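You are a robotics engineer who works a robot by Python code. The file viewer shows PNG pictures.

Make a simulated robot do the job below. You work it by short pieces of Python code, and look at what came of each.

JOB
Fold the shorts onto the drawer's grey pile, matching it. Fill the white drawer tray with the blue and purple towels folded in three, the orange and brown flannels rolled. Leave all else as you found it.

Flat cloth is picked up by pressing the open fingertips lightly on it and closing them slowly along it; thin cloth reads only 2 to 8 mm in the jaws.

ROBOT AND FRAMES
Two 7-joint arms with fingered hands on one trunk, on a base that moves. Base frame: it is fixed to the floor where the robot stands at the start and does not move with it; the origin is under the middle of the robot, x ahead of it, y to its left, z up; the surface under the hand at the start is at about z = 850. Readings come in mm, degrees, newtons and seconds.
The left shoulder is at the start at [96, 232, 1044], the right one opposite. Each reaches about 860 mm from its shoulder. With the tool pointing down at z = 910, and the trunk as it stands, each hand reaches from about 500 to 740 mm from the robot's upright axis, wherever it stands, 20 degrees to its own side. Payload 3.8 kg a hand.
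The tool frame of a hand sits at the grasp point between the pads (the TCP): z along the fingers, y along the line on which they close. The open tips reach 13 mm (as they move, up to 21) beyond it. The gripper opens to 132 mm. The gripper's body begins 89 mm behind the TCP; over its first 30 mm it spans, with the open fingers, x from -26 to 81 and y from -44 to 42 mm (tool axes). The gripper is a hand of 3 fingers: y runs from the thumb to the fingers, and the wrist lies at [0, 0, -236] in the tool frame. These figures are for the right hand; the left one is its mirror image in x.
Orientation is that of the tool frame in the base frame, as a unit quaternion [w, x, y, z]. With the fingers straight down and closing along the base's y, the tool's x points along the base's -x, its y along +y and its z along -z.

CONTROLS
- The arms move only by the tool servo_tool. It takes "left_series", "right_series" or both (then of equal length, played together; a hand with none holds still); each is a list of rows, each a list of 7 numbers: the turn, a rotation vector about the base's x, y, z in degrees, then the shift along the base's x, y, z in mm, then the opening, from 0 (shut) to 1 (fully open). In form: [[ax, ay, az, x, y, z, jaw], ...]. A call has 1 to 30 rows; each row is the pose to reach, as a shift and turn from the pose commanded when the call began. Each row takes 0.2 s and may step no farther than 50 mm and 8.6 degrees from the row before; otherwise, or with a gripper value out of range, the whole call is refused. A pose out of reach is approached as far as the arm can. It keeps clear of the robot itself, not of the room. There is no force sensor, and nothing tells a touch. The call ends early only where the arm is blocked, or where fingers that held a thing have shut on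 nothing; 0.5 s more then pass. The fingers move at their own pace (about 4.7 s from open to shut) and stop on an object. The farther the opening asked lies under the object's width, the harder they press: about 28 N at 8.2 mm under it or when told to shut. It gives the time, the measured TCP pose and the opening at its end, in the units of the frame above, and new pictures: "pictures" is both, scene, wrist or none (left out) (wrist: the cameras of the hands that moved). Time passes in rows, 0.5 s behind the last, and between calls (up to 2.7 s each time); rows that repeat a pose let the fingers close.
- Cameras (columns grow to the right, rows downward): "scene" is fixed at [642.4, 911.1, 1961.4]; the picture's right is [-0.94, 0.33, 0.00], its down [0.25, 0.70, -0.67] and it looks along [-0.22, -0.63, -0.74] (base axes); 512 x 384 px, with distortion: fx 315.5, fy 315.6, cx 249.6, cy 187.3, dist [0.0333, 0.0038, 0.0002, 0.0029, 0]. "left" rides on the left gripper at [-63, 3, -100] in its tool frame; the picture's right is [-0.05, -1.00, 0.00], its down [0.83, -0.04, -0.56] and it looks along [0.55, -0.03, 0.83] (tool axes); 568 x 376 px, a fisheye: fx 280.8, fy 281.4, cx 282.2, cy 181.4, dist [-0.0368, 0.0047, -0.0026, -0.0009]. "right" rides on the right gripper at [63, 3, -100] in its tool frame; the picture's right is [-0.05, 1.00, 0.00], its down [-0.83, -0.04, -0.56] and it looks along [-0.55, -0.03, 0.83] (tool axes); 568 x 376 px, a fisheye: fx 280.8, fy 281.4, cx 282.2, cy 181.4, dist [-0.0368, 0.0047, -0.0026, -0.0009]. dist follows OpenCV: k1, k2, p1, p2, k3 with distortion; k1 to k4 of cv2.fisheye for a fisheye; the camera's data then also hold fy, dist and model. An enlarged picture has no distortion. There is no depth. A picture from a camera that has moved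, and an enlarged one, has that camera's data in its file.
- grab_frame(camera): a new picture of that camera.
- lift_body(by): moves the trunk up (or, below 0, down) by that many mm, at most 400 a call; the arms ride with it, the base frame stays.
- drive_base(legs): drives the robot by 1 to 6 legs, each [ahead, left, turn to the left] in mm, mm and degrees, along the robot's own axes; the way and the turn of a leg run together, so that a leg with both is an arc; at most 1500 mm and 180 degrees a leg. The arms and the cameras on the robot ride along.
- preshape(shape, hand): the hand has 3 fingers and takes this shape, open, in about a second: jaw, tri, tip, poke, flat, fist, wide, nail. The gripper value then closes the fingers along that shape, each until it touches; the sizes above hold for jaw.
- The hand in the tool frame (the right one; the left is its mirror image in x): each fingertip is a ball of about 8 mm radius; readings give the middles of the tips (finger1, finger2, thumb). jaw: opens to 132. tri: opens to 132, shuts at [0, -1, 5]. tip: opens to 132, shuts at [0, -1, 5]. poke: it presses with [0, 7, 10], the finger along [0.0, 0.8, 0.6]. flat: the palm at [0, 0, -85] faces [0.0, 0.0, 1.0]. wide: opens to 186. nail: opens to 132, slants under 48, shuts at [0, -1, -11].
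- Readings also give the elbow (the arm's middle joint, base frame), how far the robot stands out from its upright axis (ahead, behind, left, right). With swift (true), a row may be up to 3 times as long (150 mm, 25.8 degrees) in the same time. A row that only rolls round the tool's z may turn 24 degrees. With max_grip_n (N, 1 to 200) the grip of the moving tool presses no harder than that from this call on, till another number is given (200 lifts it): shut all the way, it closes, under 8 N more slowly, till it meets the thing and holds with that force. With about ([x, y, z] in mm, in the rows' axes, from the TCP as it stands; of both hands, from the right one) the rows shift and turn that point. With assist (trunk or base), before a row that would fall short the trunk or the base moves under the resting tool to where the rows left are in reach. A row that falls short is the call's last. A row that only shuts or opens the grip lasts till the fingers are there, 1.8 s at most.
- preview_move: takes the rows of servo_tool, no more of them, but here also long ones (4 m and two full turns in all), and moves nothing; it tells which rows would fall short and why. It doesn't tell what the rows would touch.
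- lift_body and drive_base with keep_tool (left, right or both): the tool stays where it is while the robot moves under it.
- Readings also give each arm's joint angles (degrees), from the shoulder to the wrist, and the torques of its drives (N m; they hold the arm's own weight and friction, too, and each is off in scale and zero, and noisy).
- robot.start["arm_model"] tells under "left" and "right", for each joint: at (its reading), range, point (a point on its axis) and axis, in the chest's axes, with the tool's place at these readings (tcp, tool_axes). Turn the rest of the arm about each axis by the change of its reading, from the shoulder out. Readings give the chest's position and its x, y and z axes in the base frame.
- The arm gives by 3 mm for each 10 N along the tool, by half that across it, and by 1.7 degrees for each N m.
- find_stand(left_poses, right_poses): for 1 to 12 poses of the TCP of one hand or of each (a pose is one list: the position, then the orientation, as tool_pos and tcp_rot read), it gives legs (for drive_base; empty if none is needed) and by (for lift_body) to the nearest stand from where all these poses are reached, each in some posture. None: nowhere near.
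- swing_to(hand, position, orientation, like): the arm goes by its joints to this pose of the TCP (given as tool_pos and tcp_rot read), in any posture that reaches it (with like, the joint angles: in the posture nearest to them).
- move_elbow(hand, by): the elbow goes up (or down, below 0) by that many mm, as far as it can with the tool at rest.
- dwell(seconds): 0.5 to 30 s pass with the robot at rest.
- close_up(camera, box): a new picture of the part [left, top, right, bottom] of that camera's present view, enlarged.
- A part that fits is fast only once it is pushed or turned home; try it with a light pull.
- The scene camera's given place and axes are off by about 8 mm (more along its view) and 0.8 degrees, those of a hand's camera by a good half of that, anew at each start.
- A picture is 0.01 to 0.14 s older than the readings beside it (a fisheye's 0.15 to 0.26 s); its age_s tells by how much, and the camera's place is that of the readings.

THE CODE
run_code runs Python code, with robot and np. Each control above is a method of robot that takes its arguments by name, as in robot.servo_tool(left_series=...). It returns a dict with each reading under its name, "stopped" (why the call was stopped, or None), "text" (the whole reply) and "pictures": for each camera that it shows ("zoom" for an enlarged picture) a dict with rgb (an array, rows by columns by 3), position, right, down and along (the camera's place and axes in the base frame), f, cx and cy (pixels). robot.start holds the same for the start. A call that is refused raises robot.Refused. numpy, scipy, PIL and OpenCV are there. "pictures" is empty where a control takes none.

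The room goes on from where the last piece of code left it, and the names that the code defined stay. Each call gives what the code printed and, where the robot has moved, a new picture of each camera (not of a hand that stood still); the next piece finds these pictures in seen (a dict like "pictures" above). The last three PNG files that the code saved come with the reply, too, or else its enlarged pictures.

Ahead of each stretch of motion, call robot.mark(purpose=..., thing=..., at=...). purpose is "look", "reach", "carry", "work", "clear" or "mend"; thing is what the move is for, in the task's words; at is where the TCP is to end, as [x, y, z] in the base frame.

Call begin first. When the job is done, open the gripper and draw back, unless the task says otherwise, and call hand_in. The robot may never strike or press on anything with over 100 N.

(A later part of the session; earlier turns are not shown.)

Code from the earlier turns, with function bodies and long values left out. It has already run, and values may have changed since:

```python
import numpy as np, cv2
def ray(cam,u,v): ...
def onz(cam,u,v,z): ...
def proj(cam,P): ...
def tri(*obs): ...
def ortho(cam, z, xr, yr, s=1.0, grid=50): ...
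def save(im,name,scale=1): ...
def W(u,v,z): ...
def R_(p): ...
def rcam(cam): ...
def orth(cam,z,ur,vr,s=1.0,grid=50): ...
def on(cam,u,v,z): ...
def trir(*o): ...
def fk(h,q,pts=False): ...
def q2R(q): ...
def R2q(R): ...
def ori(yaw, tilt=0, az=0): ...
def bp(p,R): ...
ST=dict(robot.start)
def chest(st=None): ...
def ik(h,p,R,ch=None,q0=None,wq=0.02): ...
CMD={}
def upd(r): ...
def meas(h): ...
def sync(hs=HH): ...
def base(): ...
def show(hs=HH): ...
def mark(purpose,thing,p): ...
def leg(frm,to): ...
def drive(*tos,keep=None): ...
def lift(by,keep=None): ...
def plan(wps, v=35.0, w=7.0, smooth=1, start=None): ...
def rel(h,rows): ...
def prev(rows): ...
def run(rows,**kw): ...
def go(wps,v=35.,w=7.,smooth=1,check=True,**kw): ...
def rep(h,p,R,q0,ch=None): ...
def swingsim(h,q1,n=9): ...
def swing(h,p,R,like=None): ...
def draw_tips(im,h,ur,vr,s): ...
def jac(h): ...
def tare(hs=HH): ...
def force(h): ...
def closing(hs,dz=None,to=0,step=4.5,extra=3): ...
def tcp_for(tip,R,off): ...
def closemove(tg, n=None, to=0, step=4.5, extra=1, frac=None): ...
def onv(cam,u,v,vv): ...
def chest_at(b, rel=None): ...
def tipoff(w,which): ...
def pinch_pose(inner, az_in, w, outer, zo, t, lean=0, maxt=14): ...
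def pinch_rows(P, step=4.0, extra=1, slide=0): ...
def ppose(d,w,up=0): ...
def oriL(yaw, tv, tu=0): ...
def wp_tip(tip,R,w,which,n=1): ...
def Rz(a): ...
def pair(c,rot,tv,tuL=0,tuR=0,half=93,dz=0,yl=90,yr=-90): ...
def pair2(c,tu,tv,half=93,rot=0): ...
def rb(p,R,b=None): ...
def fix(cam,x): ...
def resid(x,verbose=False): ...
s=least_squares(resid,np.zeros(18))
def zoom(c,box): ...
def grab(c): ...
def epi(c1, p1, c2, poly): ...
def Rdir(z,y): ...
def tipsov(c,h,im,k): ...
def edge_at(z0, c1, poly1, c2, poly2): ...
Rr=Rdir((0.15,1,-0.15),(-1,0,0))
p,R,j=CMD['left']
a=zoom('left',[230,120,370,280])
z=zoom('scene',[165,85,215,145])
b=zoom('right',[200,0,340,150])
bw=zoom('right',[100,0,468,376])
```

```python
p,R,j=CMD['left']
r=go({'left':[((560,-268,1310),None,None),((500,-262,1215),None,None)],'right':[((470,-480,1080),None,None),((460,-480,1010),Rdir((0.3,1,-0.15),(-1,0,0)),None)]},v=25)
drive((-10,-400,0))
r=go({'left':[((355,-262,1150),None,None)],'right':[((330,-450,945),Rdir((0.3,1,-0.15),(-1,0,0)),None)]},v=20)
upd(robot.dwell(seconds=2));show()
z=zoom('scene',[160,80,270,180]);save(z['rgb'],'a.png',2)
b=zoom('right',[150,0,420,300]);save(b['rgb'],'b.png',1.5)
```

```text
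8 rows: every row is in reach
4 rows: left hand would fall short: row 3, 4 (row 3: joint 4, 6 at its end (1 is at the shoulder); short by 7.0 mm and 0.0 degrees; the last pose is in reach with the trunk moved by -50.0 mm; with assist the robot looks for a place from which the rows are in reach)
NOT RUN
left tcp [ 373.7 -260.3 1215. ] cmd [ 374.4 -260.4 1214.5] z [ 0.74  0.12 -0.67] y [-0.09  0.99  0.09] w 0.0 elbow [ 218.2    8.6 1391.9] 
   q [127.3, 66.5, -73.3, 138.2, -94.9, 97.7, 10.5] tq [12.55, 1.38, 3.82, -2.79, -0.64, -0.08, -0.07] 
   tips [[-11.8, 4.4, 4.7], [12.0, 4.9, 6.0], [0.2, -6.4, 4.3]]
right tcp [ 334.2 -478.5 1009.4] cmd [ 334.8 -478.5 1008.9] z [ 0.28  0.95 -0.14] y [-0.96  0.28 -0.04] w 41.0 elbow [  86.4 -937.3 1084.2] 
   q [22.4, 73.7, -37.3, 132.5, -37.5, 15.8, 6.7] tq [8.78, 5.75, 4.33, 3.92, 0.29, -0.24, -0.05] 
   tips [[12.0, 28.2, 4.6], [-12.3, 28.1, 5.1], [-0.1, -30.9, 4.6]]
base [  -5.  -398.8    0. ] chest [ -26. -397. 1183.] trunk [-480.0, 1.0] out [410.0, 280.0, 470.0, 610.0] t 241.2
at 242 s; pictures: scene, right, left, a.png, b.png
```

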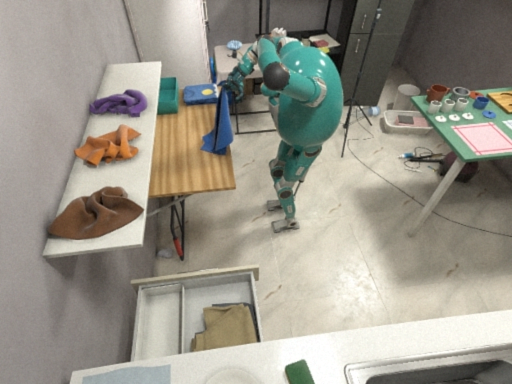

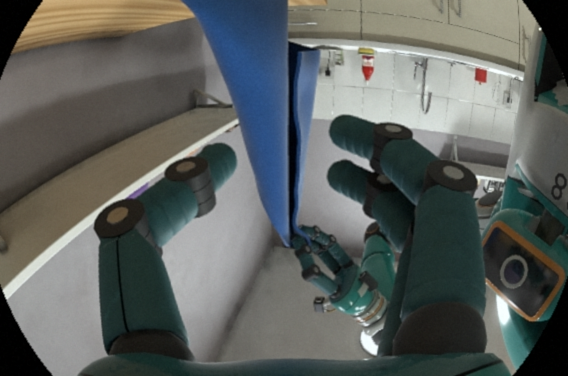

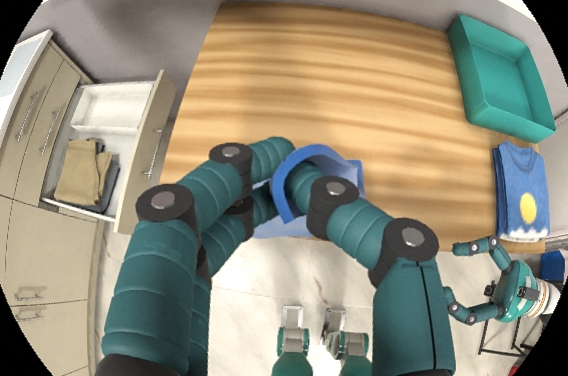

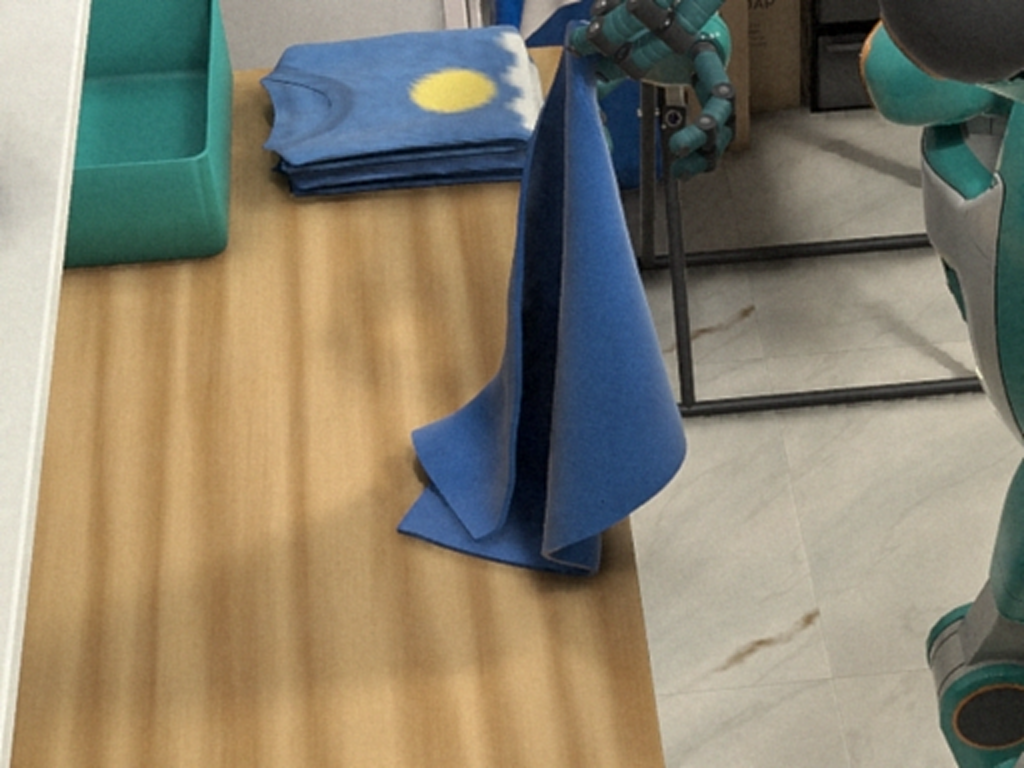

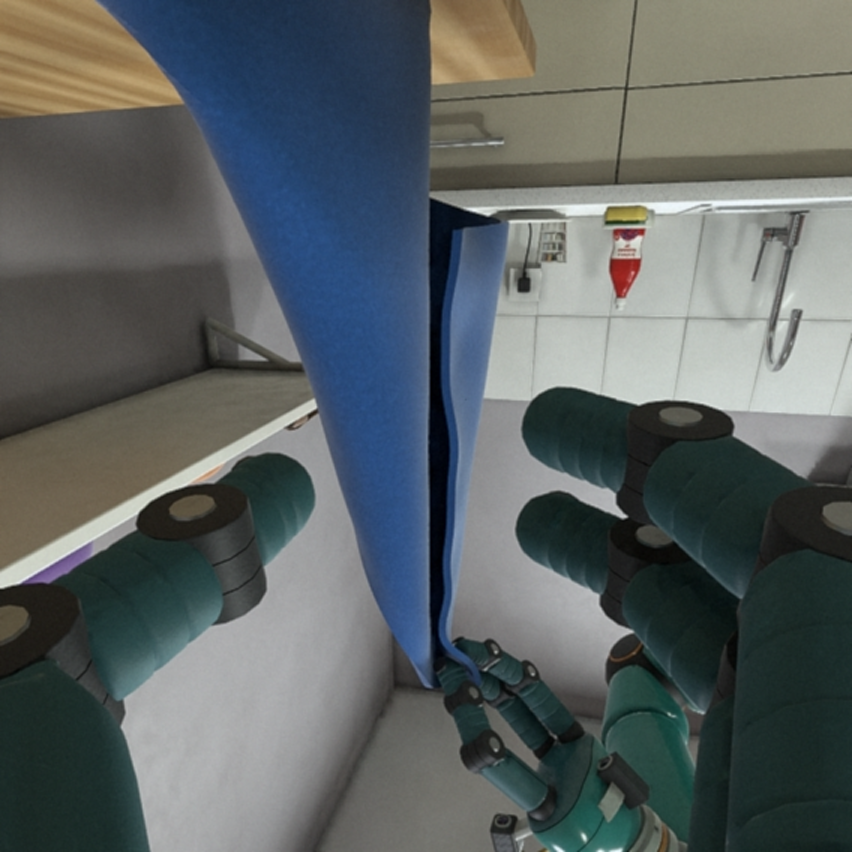

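```python
import time
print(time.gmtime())
show(['left','right'])
print(base())
s=grab('scene'); save(s,'s',2)
r=grab('right'); save(r,'r',1.5)
l=grab('left'); save(l,'l',1.5)
import inspect
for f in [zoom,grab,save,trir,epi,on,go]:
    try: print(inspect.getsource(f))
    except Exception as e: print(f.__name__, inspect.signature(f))
```

```text
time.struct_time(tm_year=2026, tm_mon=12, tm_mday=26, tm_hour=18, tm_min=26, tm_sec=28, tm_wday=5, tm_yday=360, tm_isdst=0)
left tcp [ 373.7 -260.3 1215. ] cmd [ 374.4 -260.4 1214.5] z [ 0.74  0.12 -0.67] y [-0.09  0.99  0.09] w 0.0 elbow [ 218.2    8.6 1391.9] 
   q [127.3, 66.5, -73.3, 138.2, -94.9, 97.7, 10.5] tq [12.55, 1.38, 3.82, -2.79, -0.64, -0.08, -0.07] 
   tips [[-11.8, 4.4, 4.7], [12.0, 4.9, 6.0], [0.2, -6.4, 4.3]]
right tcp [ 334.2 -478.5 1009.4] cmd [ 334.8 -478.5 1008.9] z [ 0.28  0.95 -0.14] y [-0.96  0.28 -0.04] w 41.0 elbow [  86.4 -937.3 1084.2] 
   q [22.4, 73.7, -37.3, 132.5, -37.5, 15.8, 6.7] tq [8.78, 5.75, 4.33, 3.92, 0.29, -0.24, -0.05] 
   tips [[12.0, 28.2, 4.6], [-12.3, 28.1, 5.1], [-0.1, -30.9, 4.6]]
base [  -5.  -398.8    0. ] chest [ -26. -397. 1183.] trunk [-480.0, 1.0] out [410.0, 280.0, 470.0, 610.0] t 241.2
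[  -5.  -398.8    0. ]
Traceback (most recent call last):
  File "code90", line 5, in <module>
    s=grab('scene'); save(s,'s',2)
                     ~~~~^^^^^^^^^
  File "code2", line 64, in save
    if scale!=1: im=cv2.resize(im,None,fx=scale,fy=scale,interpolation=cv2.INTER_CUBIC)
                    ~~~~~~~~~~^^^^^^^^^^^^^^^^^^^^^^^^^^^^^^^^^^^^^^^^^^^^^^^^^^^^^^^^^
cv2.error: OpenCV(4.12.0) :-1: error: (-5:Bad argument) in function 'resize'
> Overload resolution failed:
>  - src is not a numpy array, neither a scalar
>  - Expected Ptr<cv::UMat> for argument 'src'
at 244 s; pictures: none, as the robot has not moved
```

```python
import inspect
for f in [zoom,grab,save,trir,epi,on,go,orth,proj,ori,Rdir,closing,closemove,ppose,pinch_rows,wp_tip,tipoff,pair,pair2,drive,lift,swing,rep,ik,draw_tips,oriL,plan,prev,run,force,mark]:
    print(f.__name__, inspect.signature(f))
s=grab('scene'); save(s['rgb'],'s',2)
r=grab('right'); save(r['rgb'],'r',1.5)
l=grab('left'); save(l['rgb'],'l',1.5)
```

```text
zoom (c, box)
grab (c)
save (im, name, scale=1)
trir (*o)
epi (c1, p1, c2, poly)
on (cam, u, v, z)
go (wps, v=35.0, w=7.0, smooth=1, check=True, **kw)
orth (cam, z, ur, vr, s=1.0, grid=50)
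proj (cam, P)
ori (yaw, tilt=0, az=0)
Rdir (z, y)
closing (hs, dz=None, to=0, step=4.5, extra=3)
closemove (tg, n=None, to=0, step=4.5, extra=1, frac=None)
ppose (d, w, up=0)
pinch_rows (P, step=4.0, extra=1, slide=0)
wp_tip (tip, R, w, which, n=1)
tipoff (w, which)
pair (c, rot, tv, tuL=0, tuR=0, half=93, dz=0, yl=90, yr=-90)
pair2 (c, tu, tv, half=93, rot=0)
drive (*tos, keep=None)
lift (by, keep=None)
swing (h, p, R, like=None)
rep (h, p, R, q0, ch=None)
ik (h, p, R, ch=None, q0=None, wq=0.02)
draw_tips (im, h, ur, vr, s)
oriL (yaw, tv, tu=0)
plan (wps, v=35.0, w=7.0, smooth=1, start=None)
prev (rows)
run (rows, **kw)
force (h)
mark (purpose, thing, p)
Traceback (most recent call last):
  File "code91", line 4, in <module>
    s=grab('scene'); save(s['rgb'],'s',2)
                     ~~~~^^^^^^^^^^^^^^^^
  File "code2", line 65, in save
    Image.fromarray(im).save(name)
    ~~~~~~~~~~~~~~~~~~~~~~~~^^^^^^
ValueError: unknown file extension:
at 246 s; pictures: none, as the robot has not moved
```

```python
s=grab('scene'); save(s['rgb'],'s.png',2)
r=grab('right'); save(r['rgb'],'r.png',1.5)
l=grab('left'); save(l['rgb'],'l.png',1.5)
```

```text
at 246 s; pictures: s.png, r.png, l.png
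```

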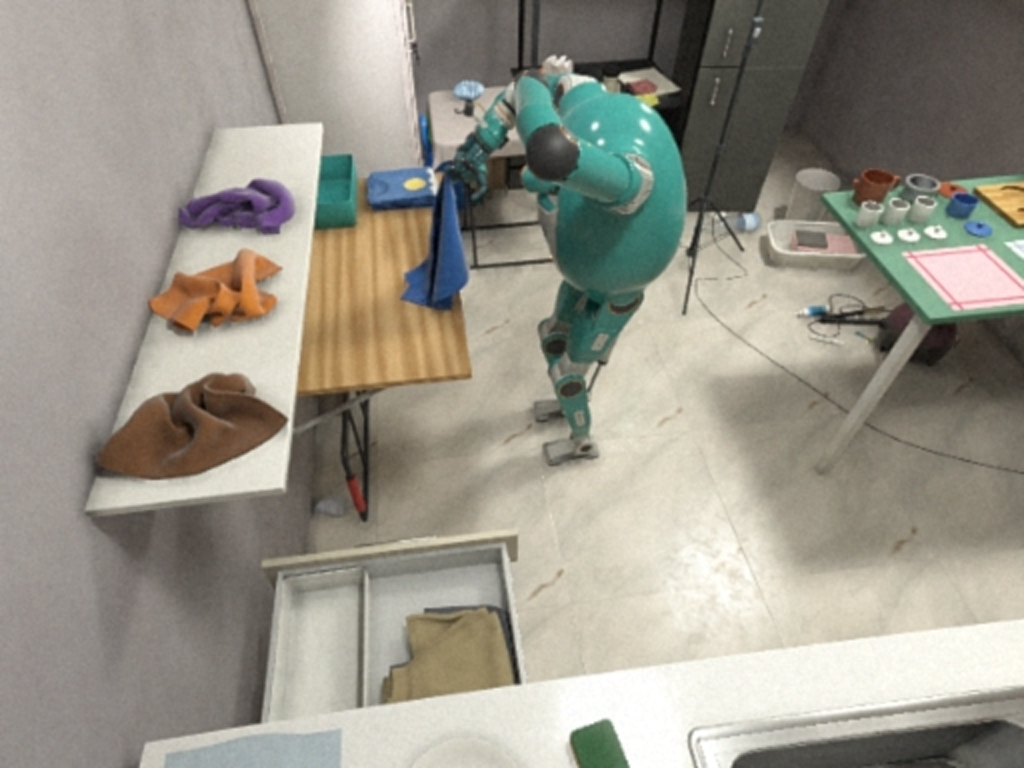

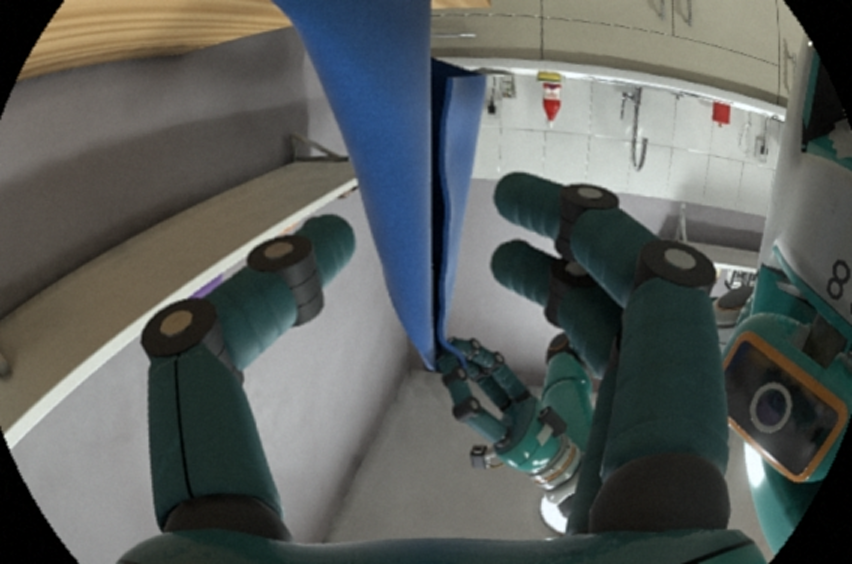

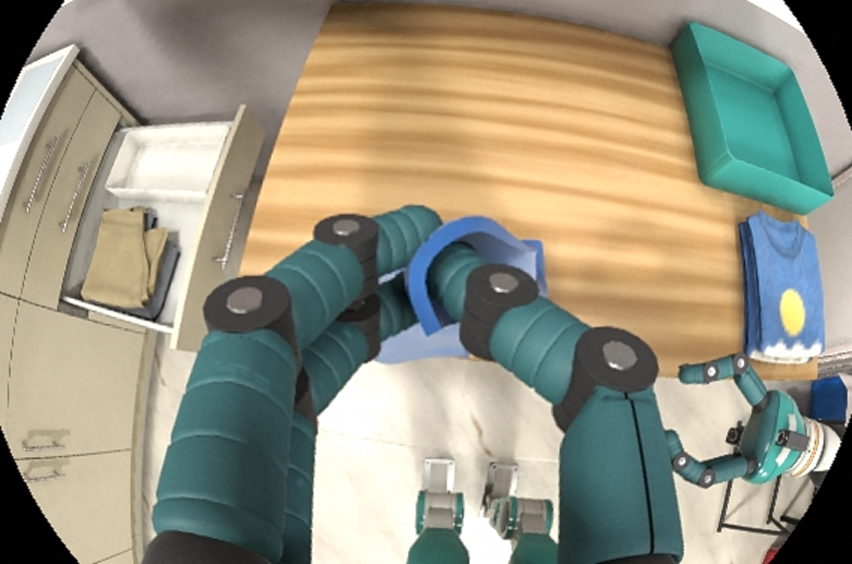

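```python
z=zoom('scene',[185,80,265,165]); save(z['rgb'],'z.png',2)
b=zoom('right',[220,0,380,130]); save(b['rgb'],'b.png',1.5)
c=zoom('left',[220,150,380,270]); save(c['rgb'],'c.png',1.5)
print(z['rgb'].shape,b['rgb'].shape,c['rgb'].shape)
print(z.keys())
```

```text
(384, 512, 3) (568, 568, 3) (568, 568, 3)
dict_keys(['position', 'right', 'down', 'along', 'f', 'cx', 'cy', 'age_s', 'rgb', 'fixed'])
at 246 s; pictures: z.png, b.png, c.png
```

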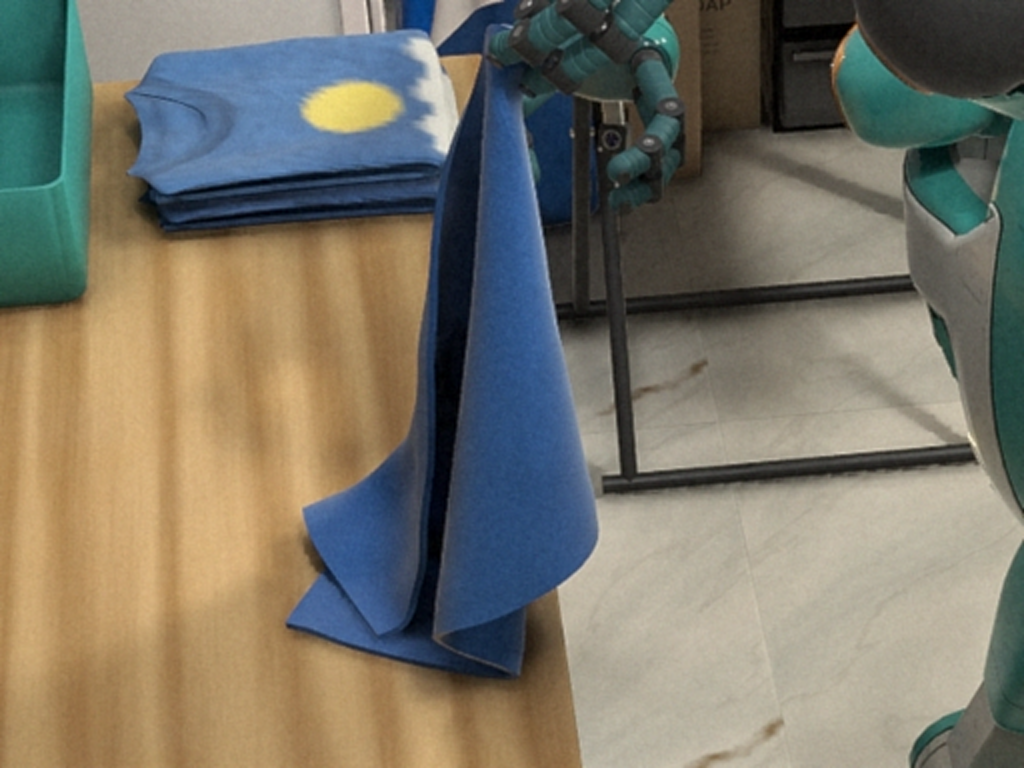

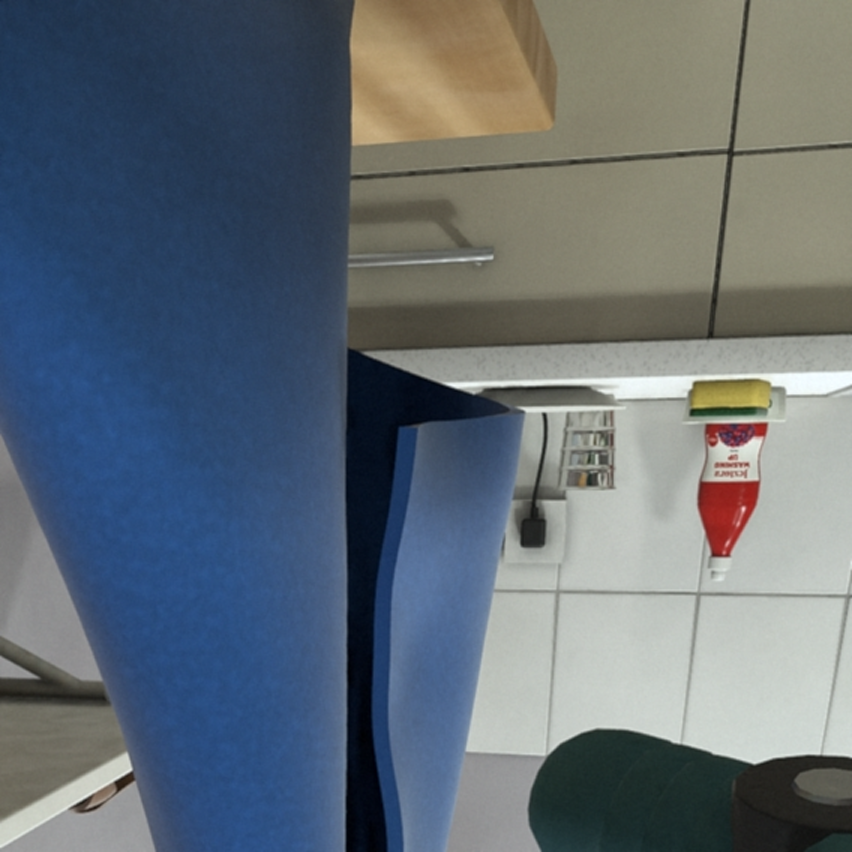

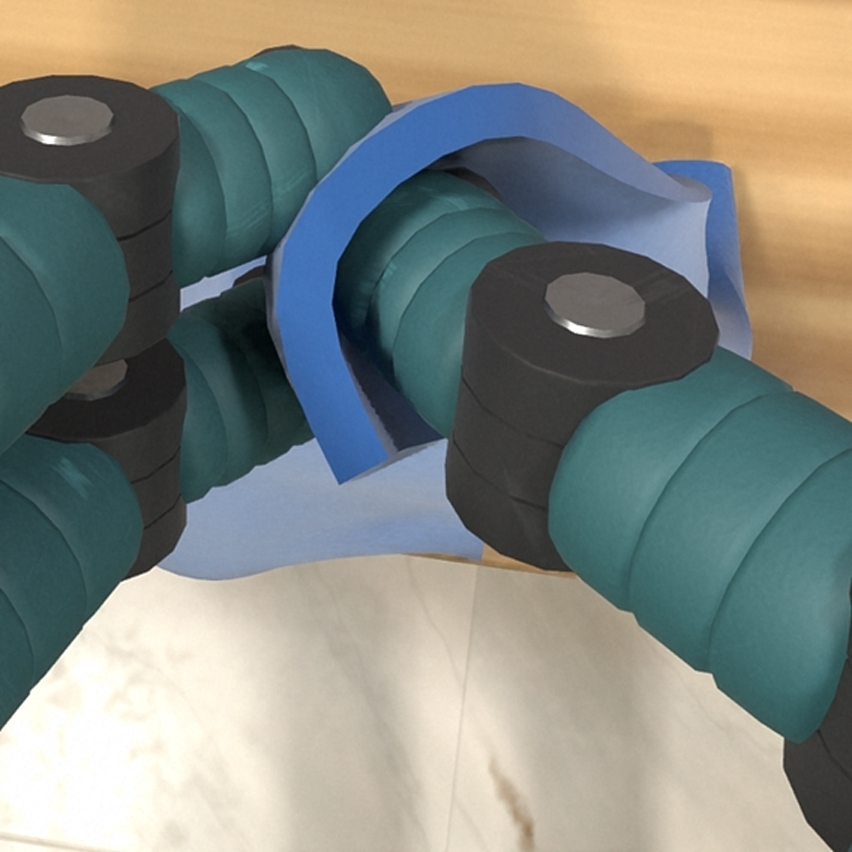

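```python
print('C',trir((b,408/1.5,427/1.5),(c,483/1.5,559/1.5)))
print('fold',trir((b,522/1.5,412/1.5),(c,215/1.5,580/1.5)))
print('fold2',trir((b,522/1.5,412/1.5),(z,594/2,552/2)))
print('D?',on(z,303/2,510/2,855),on(z,288/2,626/2,855),on(z,520/2,677/2,855),on(z,380/2,635/2,865))
for zz in [940,950,960,970,980,990]:
    print(zz,on(c,483/1.5,559/1.5,zz),on(c,215/1.5,580/1.5,zz), on(c,350/1.5,562/1.5,zz),on(z,594/2,552/2,zz))
print(on(z,436/2,637/2,930),on(z,436/2,637/2,900))
```

```text
C (array([ 369.2, -291. ,  963.1]), array([4., 4.]))
fold (array([ 355. , -222. ,  960.4]), array([4.1, 4.1]))
fold2 (array([ 363. , -189.6,  960.1]), array([1.5, 1.5]))
D? [ 520.1 -380.3  855. ] [ 533.7 -275.5  855. ] [ 405.  -212.3  855. ] [ 481.3 -248.3  865. ]
940 [ 366.4 -291.4  940. ] [ 351.1 -218.7  940. ] [ 360.8 -255.1  940. ] [ 359.5 -213.4  940. ]
950 [ 365.9 -290.8  950. ] [ 351. -220.  950.] [ 360.4 -255.5  950. ] [ 360.5 -201.4  950. ]
960 [ 365.4 -290.2  960. ] [ 350.9 -221.2  960. ] [ 360.1 -255.8  960. ] [ 361.5 -189.4  960. ]
970 [ 364.9 -289.6  970. ] [ 350.8 -222.5  970. ] [ 359.7 -256.1  970. ] [ 362.6 -177.4  970. ]
980 [ 364.4 -289.   980. ] [ 350.7 -223.7  980. ] [ 359.4 -256.5  980. ] [ 363.6 -165.3  980. ]
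990 [ 363.9 -288.4  990. ] [ 350.6 -225.   990. ] [ 359.  -256.8  990. ] [ 364.6 -153.3  990. ]
[ 450.6 -167.4  930. ] [ 450.2 -201.8  900. ]
at 246 s; pictures: none, as the robot has not moved
```

```python
mark('work','blue towel',(274,-260,1150))
drive((-105,-399,0))
lift(-60)
upd(robot.dwell(seconds=2))
show(['left','right'])
z=zoom('scene',[190,85,270,170]); save(z['rgb'],'z.png',2)
b=zoom('right',[200,0,400,200]); save(b['rgb'],'b.png',1.5)
c=zoom('left',[200,120,400,290]); save(c['rgb'],'c.png',1.5)
```

```text
left tcp [ 272.6 -260.3 1154.4] cmd [ 271.8 -260.3 1156.4] z [ 0.73  0.12 -0.67] y [-0.09  0.99  0.09] w 0.0 elbow [ 203.4   -9.3 1288. ] 
   q [129.8, 62.9, -53.3, 142.9, -88.9, 115.1, 16.9] tq [12.99, 1.94, 3.46, -3.38, -0.53, -0.03, -0.09] 
   tips [[-11.8, 4.4, 4.7], [12.0, 4.9, 6.0], [0.2, -6.4, 4.3]]
right tcp [ 233.1 -478.6  949.1] cmd [ 233.2 -478.7  950.5] z [ 0.28  0.95 -0.14] y [-0.96  0.28 -0.04] w 41.0 elbow [   3.9 -947.7 1037. ] 
   q [22.2, 79.6, -27.9, 140.3, -32.3, 11.6, -0.2] tq [6.0, 5.85, 3.99, 4.02, 0.24, -0.07, -0.06] 
   tips [[12.0, 28.2, 4.6], [-12.3, 28.1, 5.1], [-0.1, -30.9, 4.6]]
base [-1.101e+02 -3.959e+02  1.000e-01] chest [ -84. -397. 1123.] trunk [-420.0, 61.0] out [410.0, 280.0, 460.0, 620.0] t 251.6
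at 253 s; pictures: scene, right, left, z.png, b.png, c.png
```

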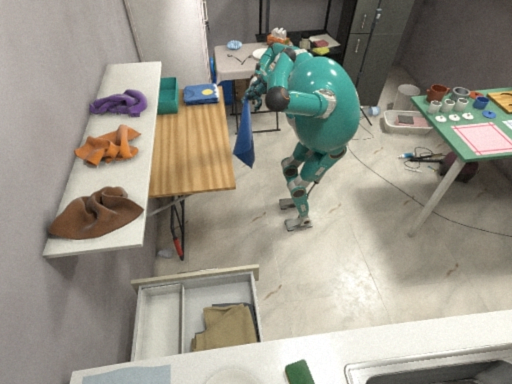

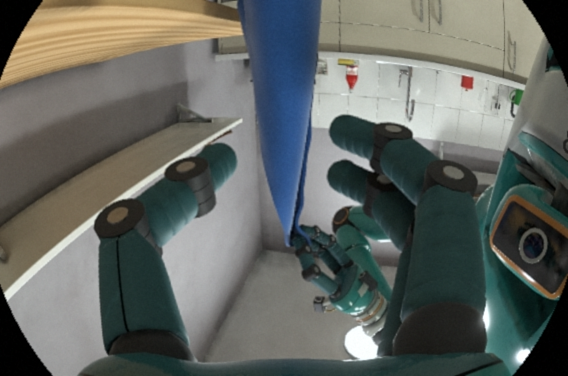

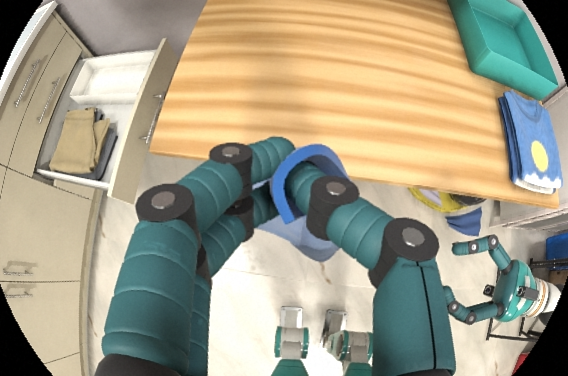

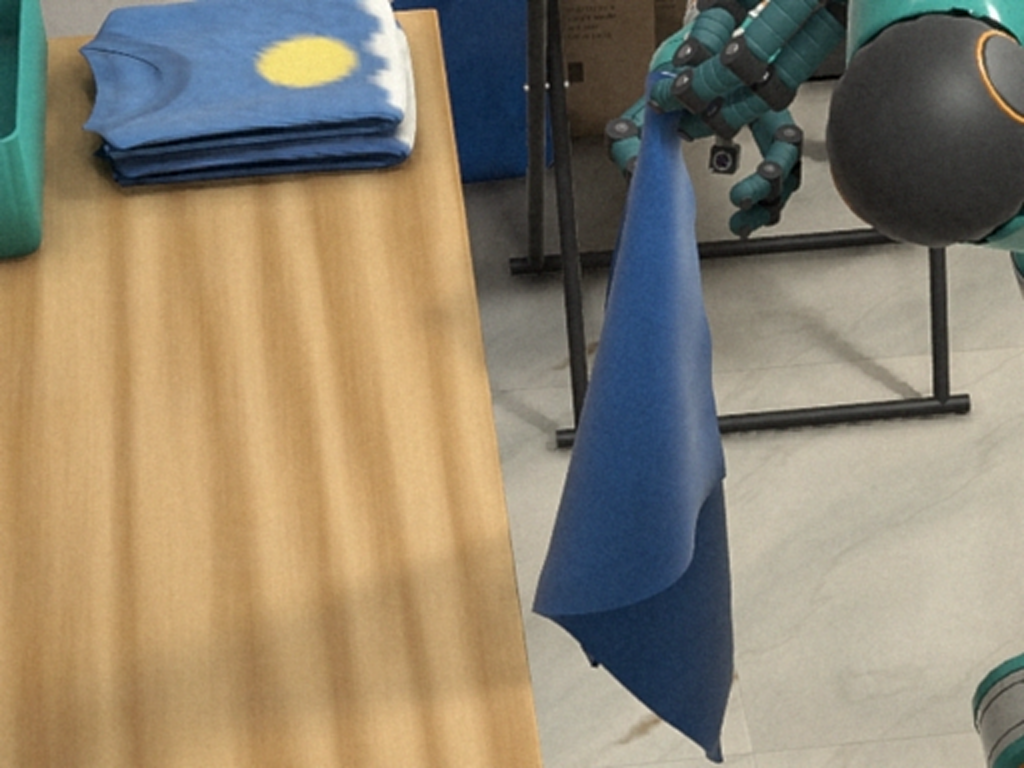

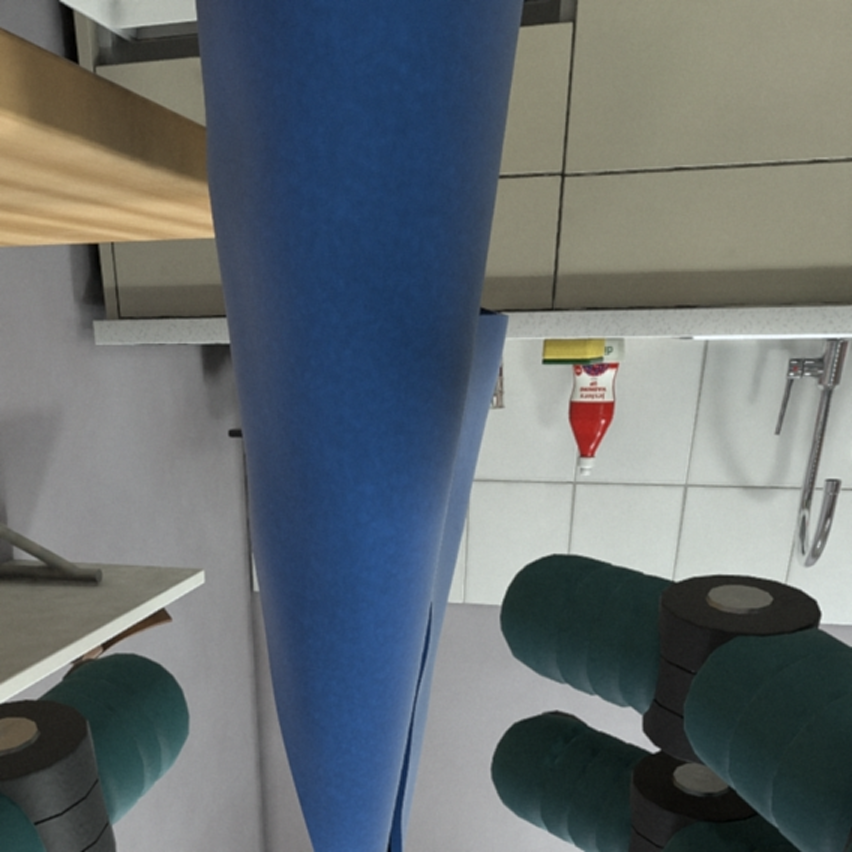

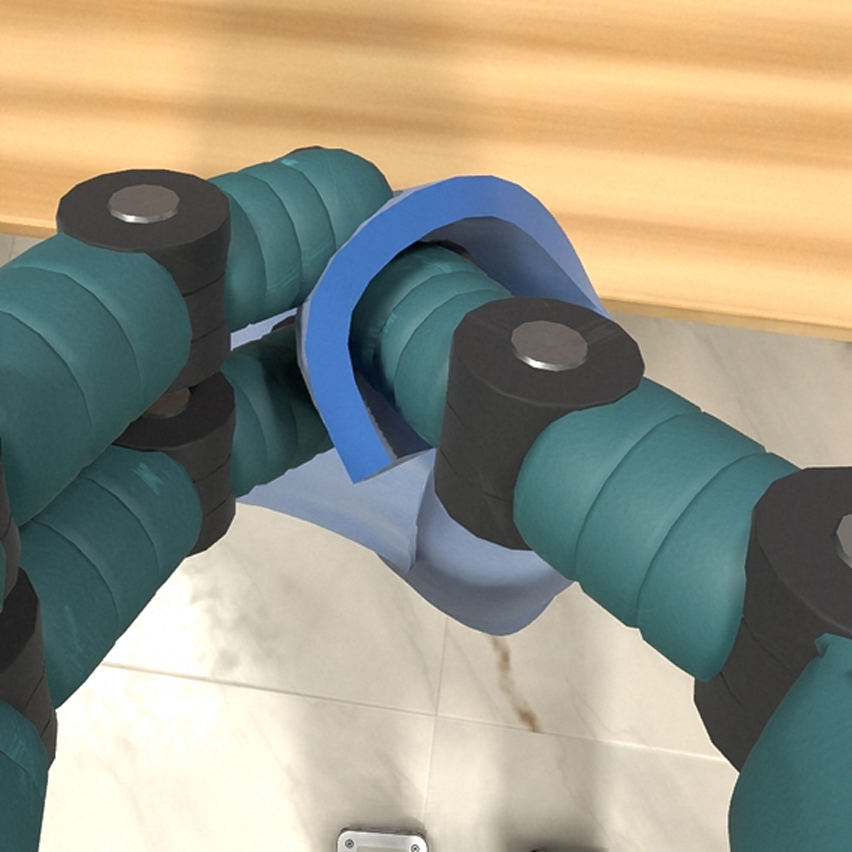

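```python
for j in robot.start['arm_model']['left']['joints'] if 'joints' in robot.start['arm_model']['left'] else []:
    print(j['range'])
print(robot.start['arm_model']['left'].keys() if isinstance(robot.start['arm_model']['left'],dict) else type(robot.start['arm_model']['left']))
print('C',trir((b,505/1.5,315/1.5),(c,413/1.5,570/1.5)),trir((z,722/2,478/2),(c,413/1.5,570/1.5)))
print(ori(180,30,0),ori(220,30,0))
q0=ST['left']['q'] if 'left' in ST and isinstance(ST['left'],dict) and 'q' in ST['left'] else None
print(type(ST), list(ST.keys())[:30])
```

```text
dict_keys(['at', 'range', 'point', 'axis', 'slides', 'tcp', 'tool_axes'])
C (array([ 248.9, -274.7,  902.2]), array([2.6, 2.6])) (array([ 252.2, -275.3,  897.3]), array([0.7, 0.7]))
[[-1.06057524e-16 -8.66025404e-01  5.00000000e-01]
 [-1.00000000e+00  1.22464680e-16  0.00000000e+00]
 [-6.12323400e-17 -5.00000000e-01 -8.66025404e-01]] [[ 0.5566704  -0.66341395  0.5       ]
 [-0.76604444 -0.64278761  0.        ]
 [ 0.3213938  -0.38302222 -0.8660254 ]]
<class 'dict'> ['stopped', 'text', 'time', 'left_tool_pos', 'left_tcp_rot', 'left_grip_width', 'left_shape', 'left_fingertips', 'left_joint angles', 'left_joint torques', 'left_elbow', 'right_tool_pos', 'right_tcp_rot', 'right_grip_width', 'right_shape', 'right_fingertips', 'right_joint angles', 'right_joint torques', 'right_elbow', 'trunk travel left (down, up)', 'robot x, y, heading', 'stands out', 'chest position', 'chest axes', 'pictures', 'arm_model', "left joints allow a turn about the tool's z of", "right joints allow a turn about the tool's z of"]
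at 253 s; pictures: none, as the robot has not moved
```

```python
print(robot.start['arm_model']['left']['range'])
q0=np.array(ST['left_joint angles'])
print(q0)
for bu in [-110,-200]:
  ch=chest_at((bu,-396,0))
  print('base',bu)
  q=q0
  for p,R in [((280,-280,1150),ori(130,40,0)),((280,-300,1140),ori(170,40,0)),((280,-320,1130),ori(215,40,0))]:
    print(rep('left',np.array(p,float),R,q,ch))
for bu in [-60,0]:
  ch=chest_at((bu,-396,0))
  print('base',bu)
  for p,R in [((450,-330,1130),ori(215,40,0)),((620,-330,1120),ori(215,40,0)),((620,-230,1000),ori(200,30,0)),((620,-150,920),ori(180,30,0))]:
    print(rep('left',np.array(p,float),R,q0,ch))
```

```text
[[-66.0, 170.0], [-23.0, 147.0], [-147.0, 147.0], [2.0, 144.0], [-164.0, 164.0], [-115.0, 115.0], [-172.0, 172.0]]
[129.8  62.9 -53.3 142.9 -88.9 115.1  16.9]
base -110
left [ 280. -280. 1150.] [127.  65. -51. 138. -86. 107.  50.] 0.0 elbow [ 200.    5. 1276.] wrist [ 128. -280. 1331.]
[126.69722344  65.40483562 -51.20749558 137.78908016 -86.27865399
 106.91533152  49.98665616]
left [ 280. -300. 1140.] [127.  61. -53. 137. -88. 107.  94.] 0.0 elbow [ 214.  -17. 1277.] wrist [ 128. -300. 1321.]
[127.20742385  60.88114171 -53.42964646 137.33656828 -88.28488575
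 107.337519    93.51009392]
left [ 280. -320. 1130.] [127.  56. -54. 136. -91. 109. 142.] 0.0 elbow [ 230.  -41. 1272.] wrist [ 128. -320. 1311.]
[126.62722009  55.84606648 -54.47772049 136.48559204 -90.62379759
 108.75333333 141.63931709]
base -200
left [ 280. -280. 1150.] [120.  64. -54. 124. -99. 103.  34.] 0.0 elbow [ 124.    7. 1247.] wrist [ 128. -280. 1331.]
[119.98576788  64.39632604 -54.40688576 124.44603864 -98.91927679
 102.8114373   34.40753707]
left [ 280. -300. 1140.] [ 118.   59.  -53.  124. -102.  106.   77.] 0.0 elbow [ 141.  -14. 1235.] wrist [ 128. -300. 1321.]
[ 117.99513667   59.37178287  -52.99503109  123.96132017 -101.74334985
  105.58367791   76.74315082]
left [ 280. -320. 1130.] [ 114.   53.  -49.  123. -106.  111.  123.] 0.0 elbow [ 162.  -40. 1210.] wrist [ 128. -320. 1311.]
[ 113.85124615   52.64674519  -48.86513517  123.07247495 -106.18970514
  110.98265042  122.81685625]
base -60
left [ 450. -330. 1130.] [ 113.   50.  -49.  117. -111.  110.  118.] 0.0 elbow [ 309.  -53. 1200.] wrist [ 298. -330. 1311.]
[ 112.50581459   49.8474422   -48.94712584  116.90332953 -110.70619607
  110.04963896  117.75681538]
left [ 620. -330. 1120.] [ 113.   42.  -56.   80. -121.   91.   92.] 0.0 elbow [ 323.  -93. 1190.] wrist [ 468. -330. 1301.]
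[ 113.20532053   42.40949366  -55.60583255   79.93036291 -120.70013027
   91.2906933    92.28364569]
left [ 620. -230. 1000.] [ 100.   54.  -58.   84. -114.   84.   71.] 0.0 elbow [ 301.  -18. 1141.] wrist [ 502. -230. 1205.]
[ 100.45728811   53.6890239   -58.14397114   84.03899258 -114.01015064
   83.56661071   71.18269068]
left [ 620. -150.  920.] [  90.   62.  -61.   87. -115.   71.   47.] 0.0 elbow [ 268.   36. 1112.] wrist [ 502. -150. 1125.]
[  90.32000728   62.4285731   -60.7743407    86.84314053 -114.56628936
   71.45228507   47.10994662]
base 0
left [ 450. -330. 1130.] [ 117.   52.  -50.  127. -102.  112.  130.] 0.0 elbow [ 362.  -51. 1225.] wrist [ 298. -330. 1311.]
[ 117.25910763   51.57421874  -50.28224141  126.864779   -102.20485298
  112.1879624   129.61117925]
left [ 620. -330. 1120.] [ 111.   46.  -52.   95. -120.   99.  101.] 0.0 elbow [ 378.  -70. 1184.] wrist [ 468. -330. 1301.]
[ 110.80835661   46.08135883  -52.33062851   95.42408168 -119.58278328
   98.86881964  100.94788373]
left [ 620. -230. 1000.] [  97.   60.  -56.  101. -114.   88.   80.] 0.0 elbow [ 343.   15. 1139.] wrist [ 502. -230. 1205.]
[  97.20915595   59.66443102  -55.700494    100.50384356 -113.50921643
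   87.94394396   80.30704458]
left [ 620. -150.  920.] [  87.   70.  -60.  103. -116.   74.   56.] 0.0 elbow [ 298.   69. 1119.] wrist [ 502. -150. 1125.]
[  86.80087369   70.01361985  -59.69599072  103.2447961  -115.65780872
   73.571301     56.11142339]
at 253 s; pictures: none, as the robot has not moved
```

```python
mark('work','blue towel',(285,-320,1135))
Rr=Rdir(np.array([0.4,0.45,-0.8]),np.array([-1,0,0.]))
go({'left':[((280,-285,1150),ori(135,40,0),None),((283,-305,1142),ori(175,38,0),None),((285,-320,1135),ori(212,36,0),None)],
    'right':[((260,-530,990),Rdir(np.array([0.35,0.8,-0.45]),np.array([-1,0,0.])),None),((310,-570,1020),Rr,70)]},v=25,w=6.5)
upd(robot.dwell(seconds=1.5))
show(['left','right'])
z=zoom('scene',[185,90,275,185]); save(z['rgb'],'z.png',2)
r=grab('right'); save(r['rgb'],'r.png',1.5)
l=grab('left'); save(l['rgb'],'l.png',1.5)
```

```text
Traceback (most recent call last):
  File "code98", line 3, in <module>
    go({'left':[((280,-285,1150),ori(135,40,0),None),((283,-305,1142),ori(175,38,0),None),((285,-320,1135),ori(212,36,0),None)],
    ~~^^^^^^^^^^^^^^^^^^^^^^^^^^^^^^^^^^^^^^^^^^^^^^^^^^^^^^^^^^^^^^^^^^^^^^^^^^^^^^^^^^^^^^^^^^^^^^^^^^^^^^^^^^^^^^^^^^^^^^^^^^
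  File "code9", line 73, in go
    rows=plan(wps,v,w,smooth)
  File "code9", line 42, in plan
    x=wps[h][i];p=cur[h][0] if x[0] is None else np.array(x[0],float);R=cur[h][1] if x[1] is None else x[1];j=cur[h][2] if x[2] is None else x[2]
      ~~~~~~^^^
IndexError: list index out of range
at 253 s; pictures: none, as the robot has not moved
```

```python
mark('work','blue towel',(285,-320,1135))
Rr=Rdir(np.array([0.4,0.45,-0.8]),np.array([-1,0,0.]))
go({'left':[((280,-285,1150),ori(135,40,0),None),((283,-305,1142),ori(175,38,0),None),((285,-320,1135),ori(212,36,0),None)],
    'right':[((250,-515,975),Rdir(np.array([0.33,0.87,-0.36]),np.array([-1,0.2,0.])),None),((280,-550,1000),Rdir(np.array([0.37,0.7,-0.6]),np.array([-1,0.1,0.])),55),((310,-570,1020),Rr,70)]},v=25,w=6.5)
upd(robot.dwell(seconds=1.5))
show(['left','right'])
z=zoom('scene',[185,90,275,185]); save(z['rgb'],'z.png',2)
r=grab('right'); save(r['rgb'],'r.png',1.5)
l=grab('left'); save(l['rgb'],'l.png',1.5)
```

```text
21 rows: every row is in reach
left tcp [ 286.  -320.2 1133.5] cmd [ 285. -320. 1135.] z [ 0.58 -0.   -0.81] y [-0.69 -0.53 -0.49] w 0.0 elbow [ 188.8  -24.5 1321.1] 
   q [140.1, 62.3, -70.6, 132.3, -84.0, 94.6, 133.3] tq [13.27, 1.75, 4.01, -3.11, -0.55, -0.16, -0.04] 
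   tips [[-12.0, 3.5, 4.6], [12.0, 4.9, 6.0], [0.2, -6.4, 4.3]]
right tcp [ 310.1 -570.1 1018.4] cmd [ 310. -570. 1020.] z [ 0.4   0.45 -0.8 ] y [-0.92  0.2  -0.35] w 69.2 elbow [  74.2 -936.4 1157. ] 
   q [65.4, 92.4, -23.8, 138.3, -85.2, 62.7, 75.4] tq [9.79, 5.39, 4.26, -1.73, -0.17, -0.75, -0.09] 
   tips [[12.4, 42.9, 4.4], [-12.7, 43.1, 4.7], [-0.3, -43.5, 3.4]]
base [-1.101e+02 -3.959e+02  1.000e-01] chest [ -84. -397. 1122.] trunk [-420.0, 61.0] out [470.0, 280.0, 440.0, 600.0] t 259.0
at 260 s; pictures: scene, right, left, z.png, r.png, l.png
```

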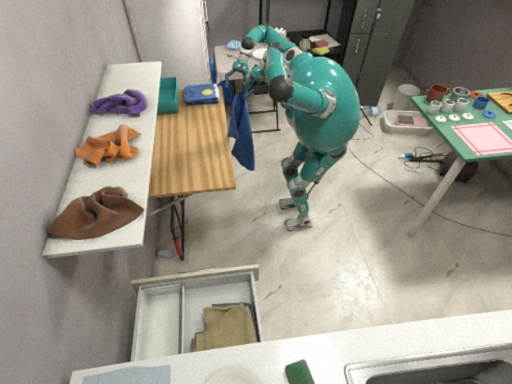

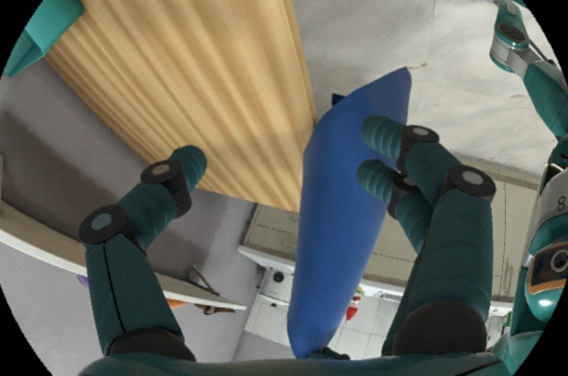

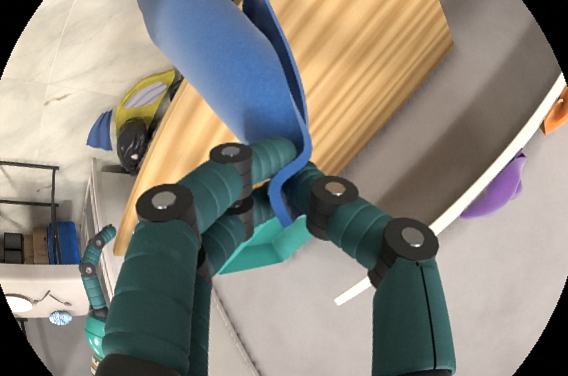

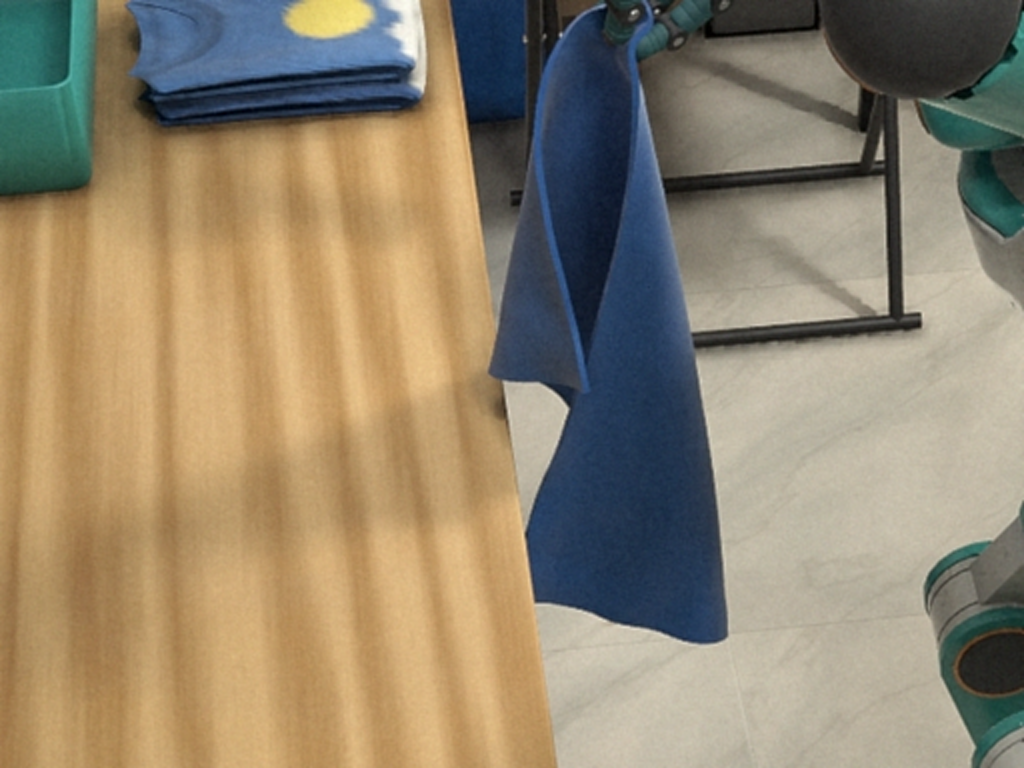

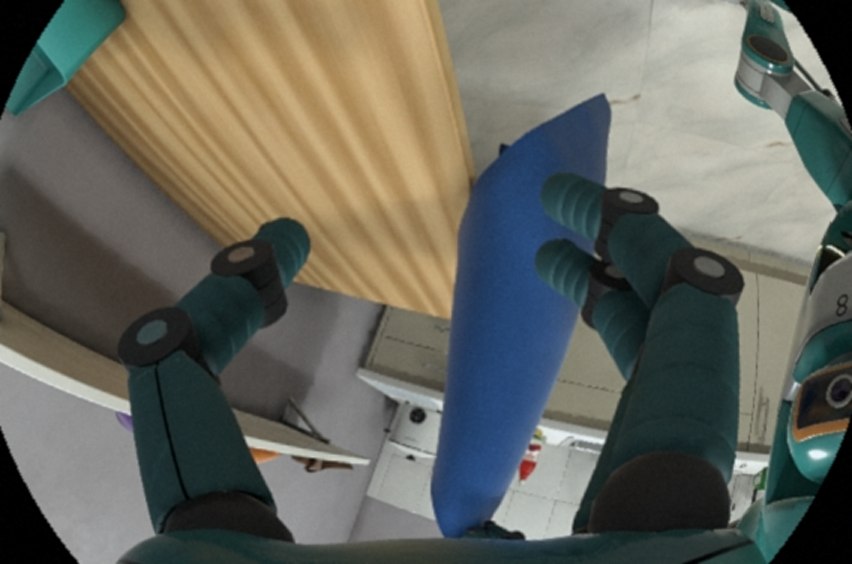

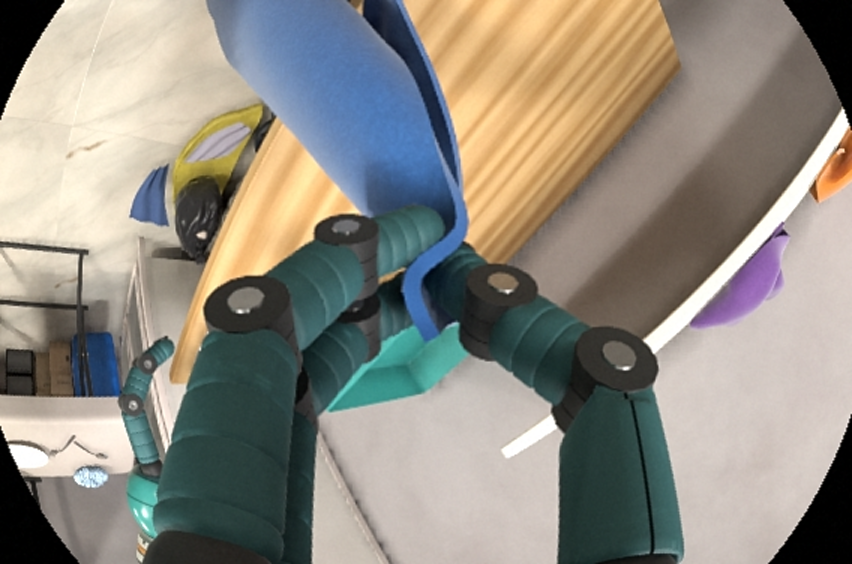

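```python
mark('work','blue towel',(590,-340,1125))
drive((-20,-396,0))
go({'left':[((480,-330,1140),ori(205,36,0),None),((590,-340,1125),ori(195,33,0),None)],
    'right':[((440,-575,1020),Rr,70),((480,-580,1020),Rr,70)]},v=28,w=6.5)
upd(robot.dwell(seconds=1.0))
show(['left','right'])
z=zoom('scene',[155,85,255,185]); save(z['rgb'],'z.png',2)
r=grab('right'); save(r['rgb'],'r.png',1.5)
l=grab('left'); save(l['rgb'],'l.png',1.5)
```

```text
8 rows: every row is in reach
left tcp [ 589.2 -339.9 1125.1] cmd [ 590. -340. 1125.] z [ 0.55  0.   -0.84] y [-0.81 -0.26 -0.53] w 0.0 elbow [ 332.7  -74.5 1273.1] 
   q [129.9, 50.5, -77.8, 89.7, -97.0, 85.5, 83.6] tq [18.56, 4.66, 5.15, -1.42, -0.44, -0.4, -0.11] 
   tips [[-12.0, 3.5, 4.6], [12.0, 4.9, 6.0], [0.2, -6.4, 4.3]]
right tcp [ 479.  -579.5 1019.9] cmd [ 480. -580. 1020.] z [ 0.4   0.45 -0.8 ] y [-0.92  0.2  -0.35] w 69.2 elbow [ 211.7 -915.7 1124.1] 
   q [71.7, 81.6, -29.5, 122.2, -87.8, 69.0, 65.7] tq [12.83, 5.44, 5.41, -0.45, -0.1, -0.81, -0.06] 
   tips [[12.4, 42.9, 4.4], [-12.7, 43.1, 4.7], [-0.3, -43.5, 3.4]]
base [-1.90e+01 -3.96e+02 -2.00e-01] chest [   6. -398. 1122.] trunk [-420.0, 62.0] out [640.0, 280.0, 380.0, 590.0] t 264.5
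at 265 s; pictures: scene, right, left, z.png, r.png, l.png
```

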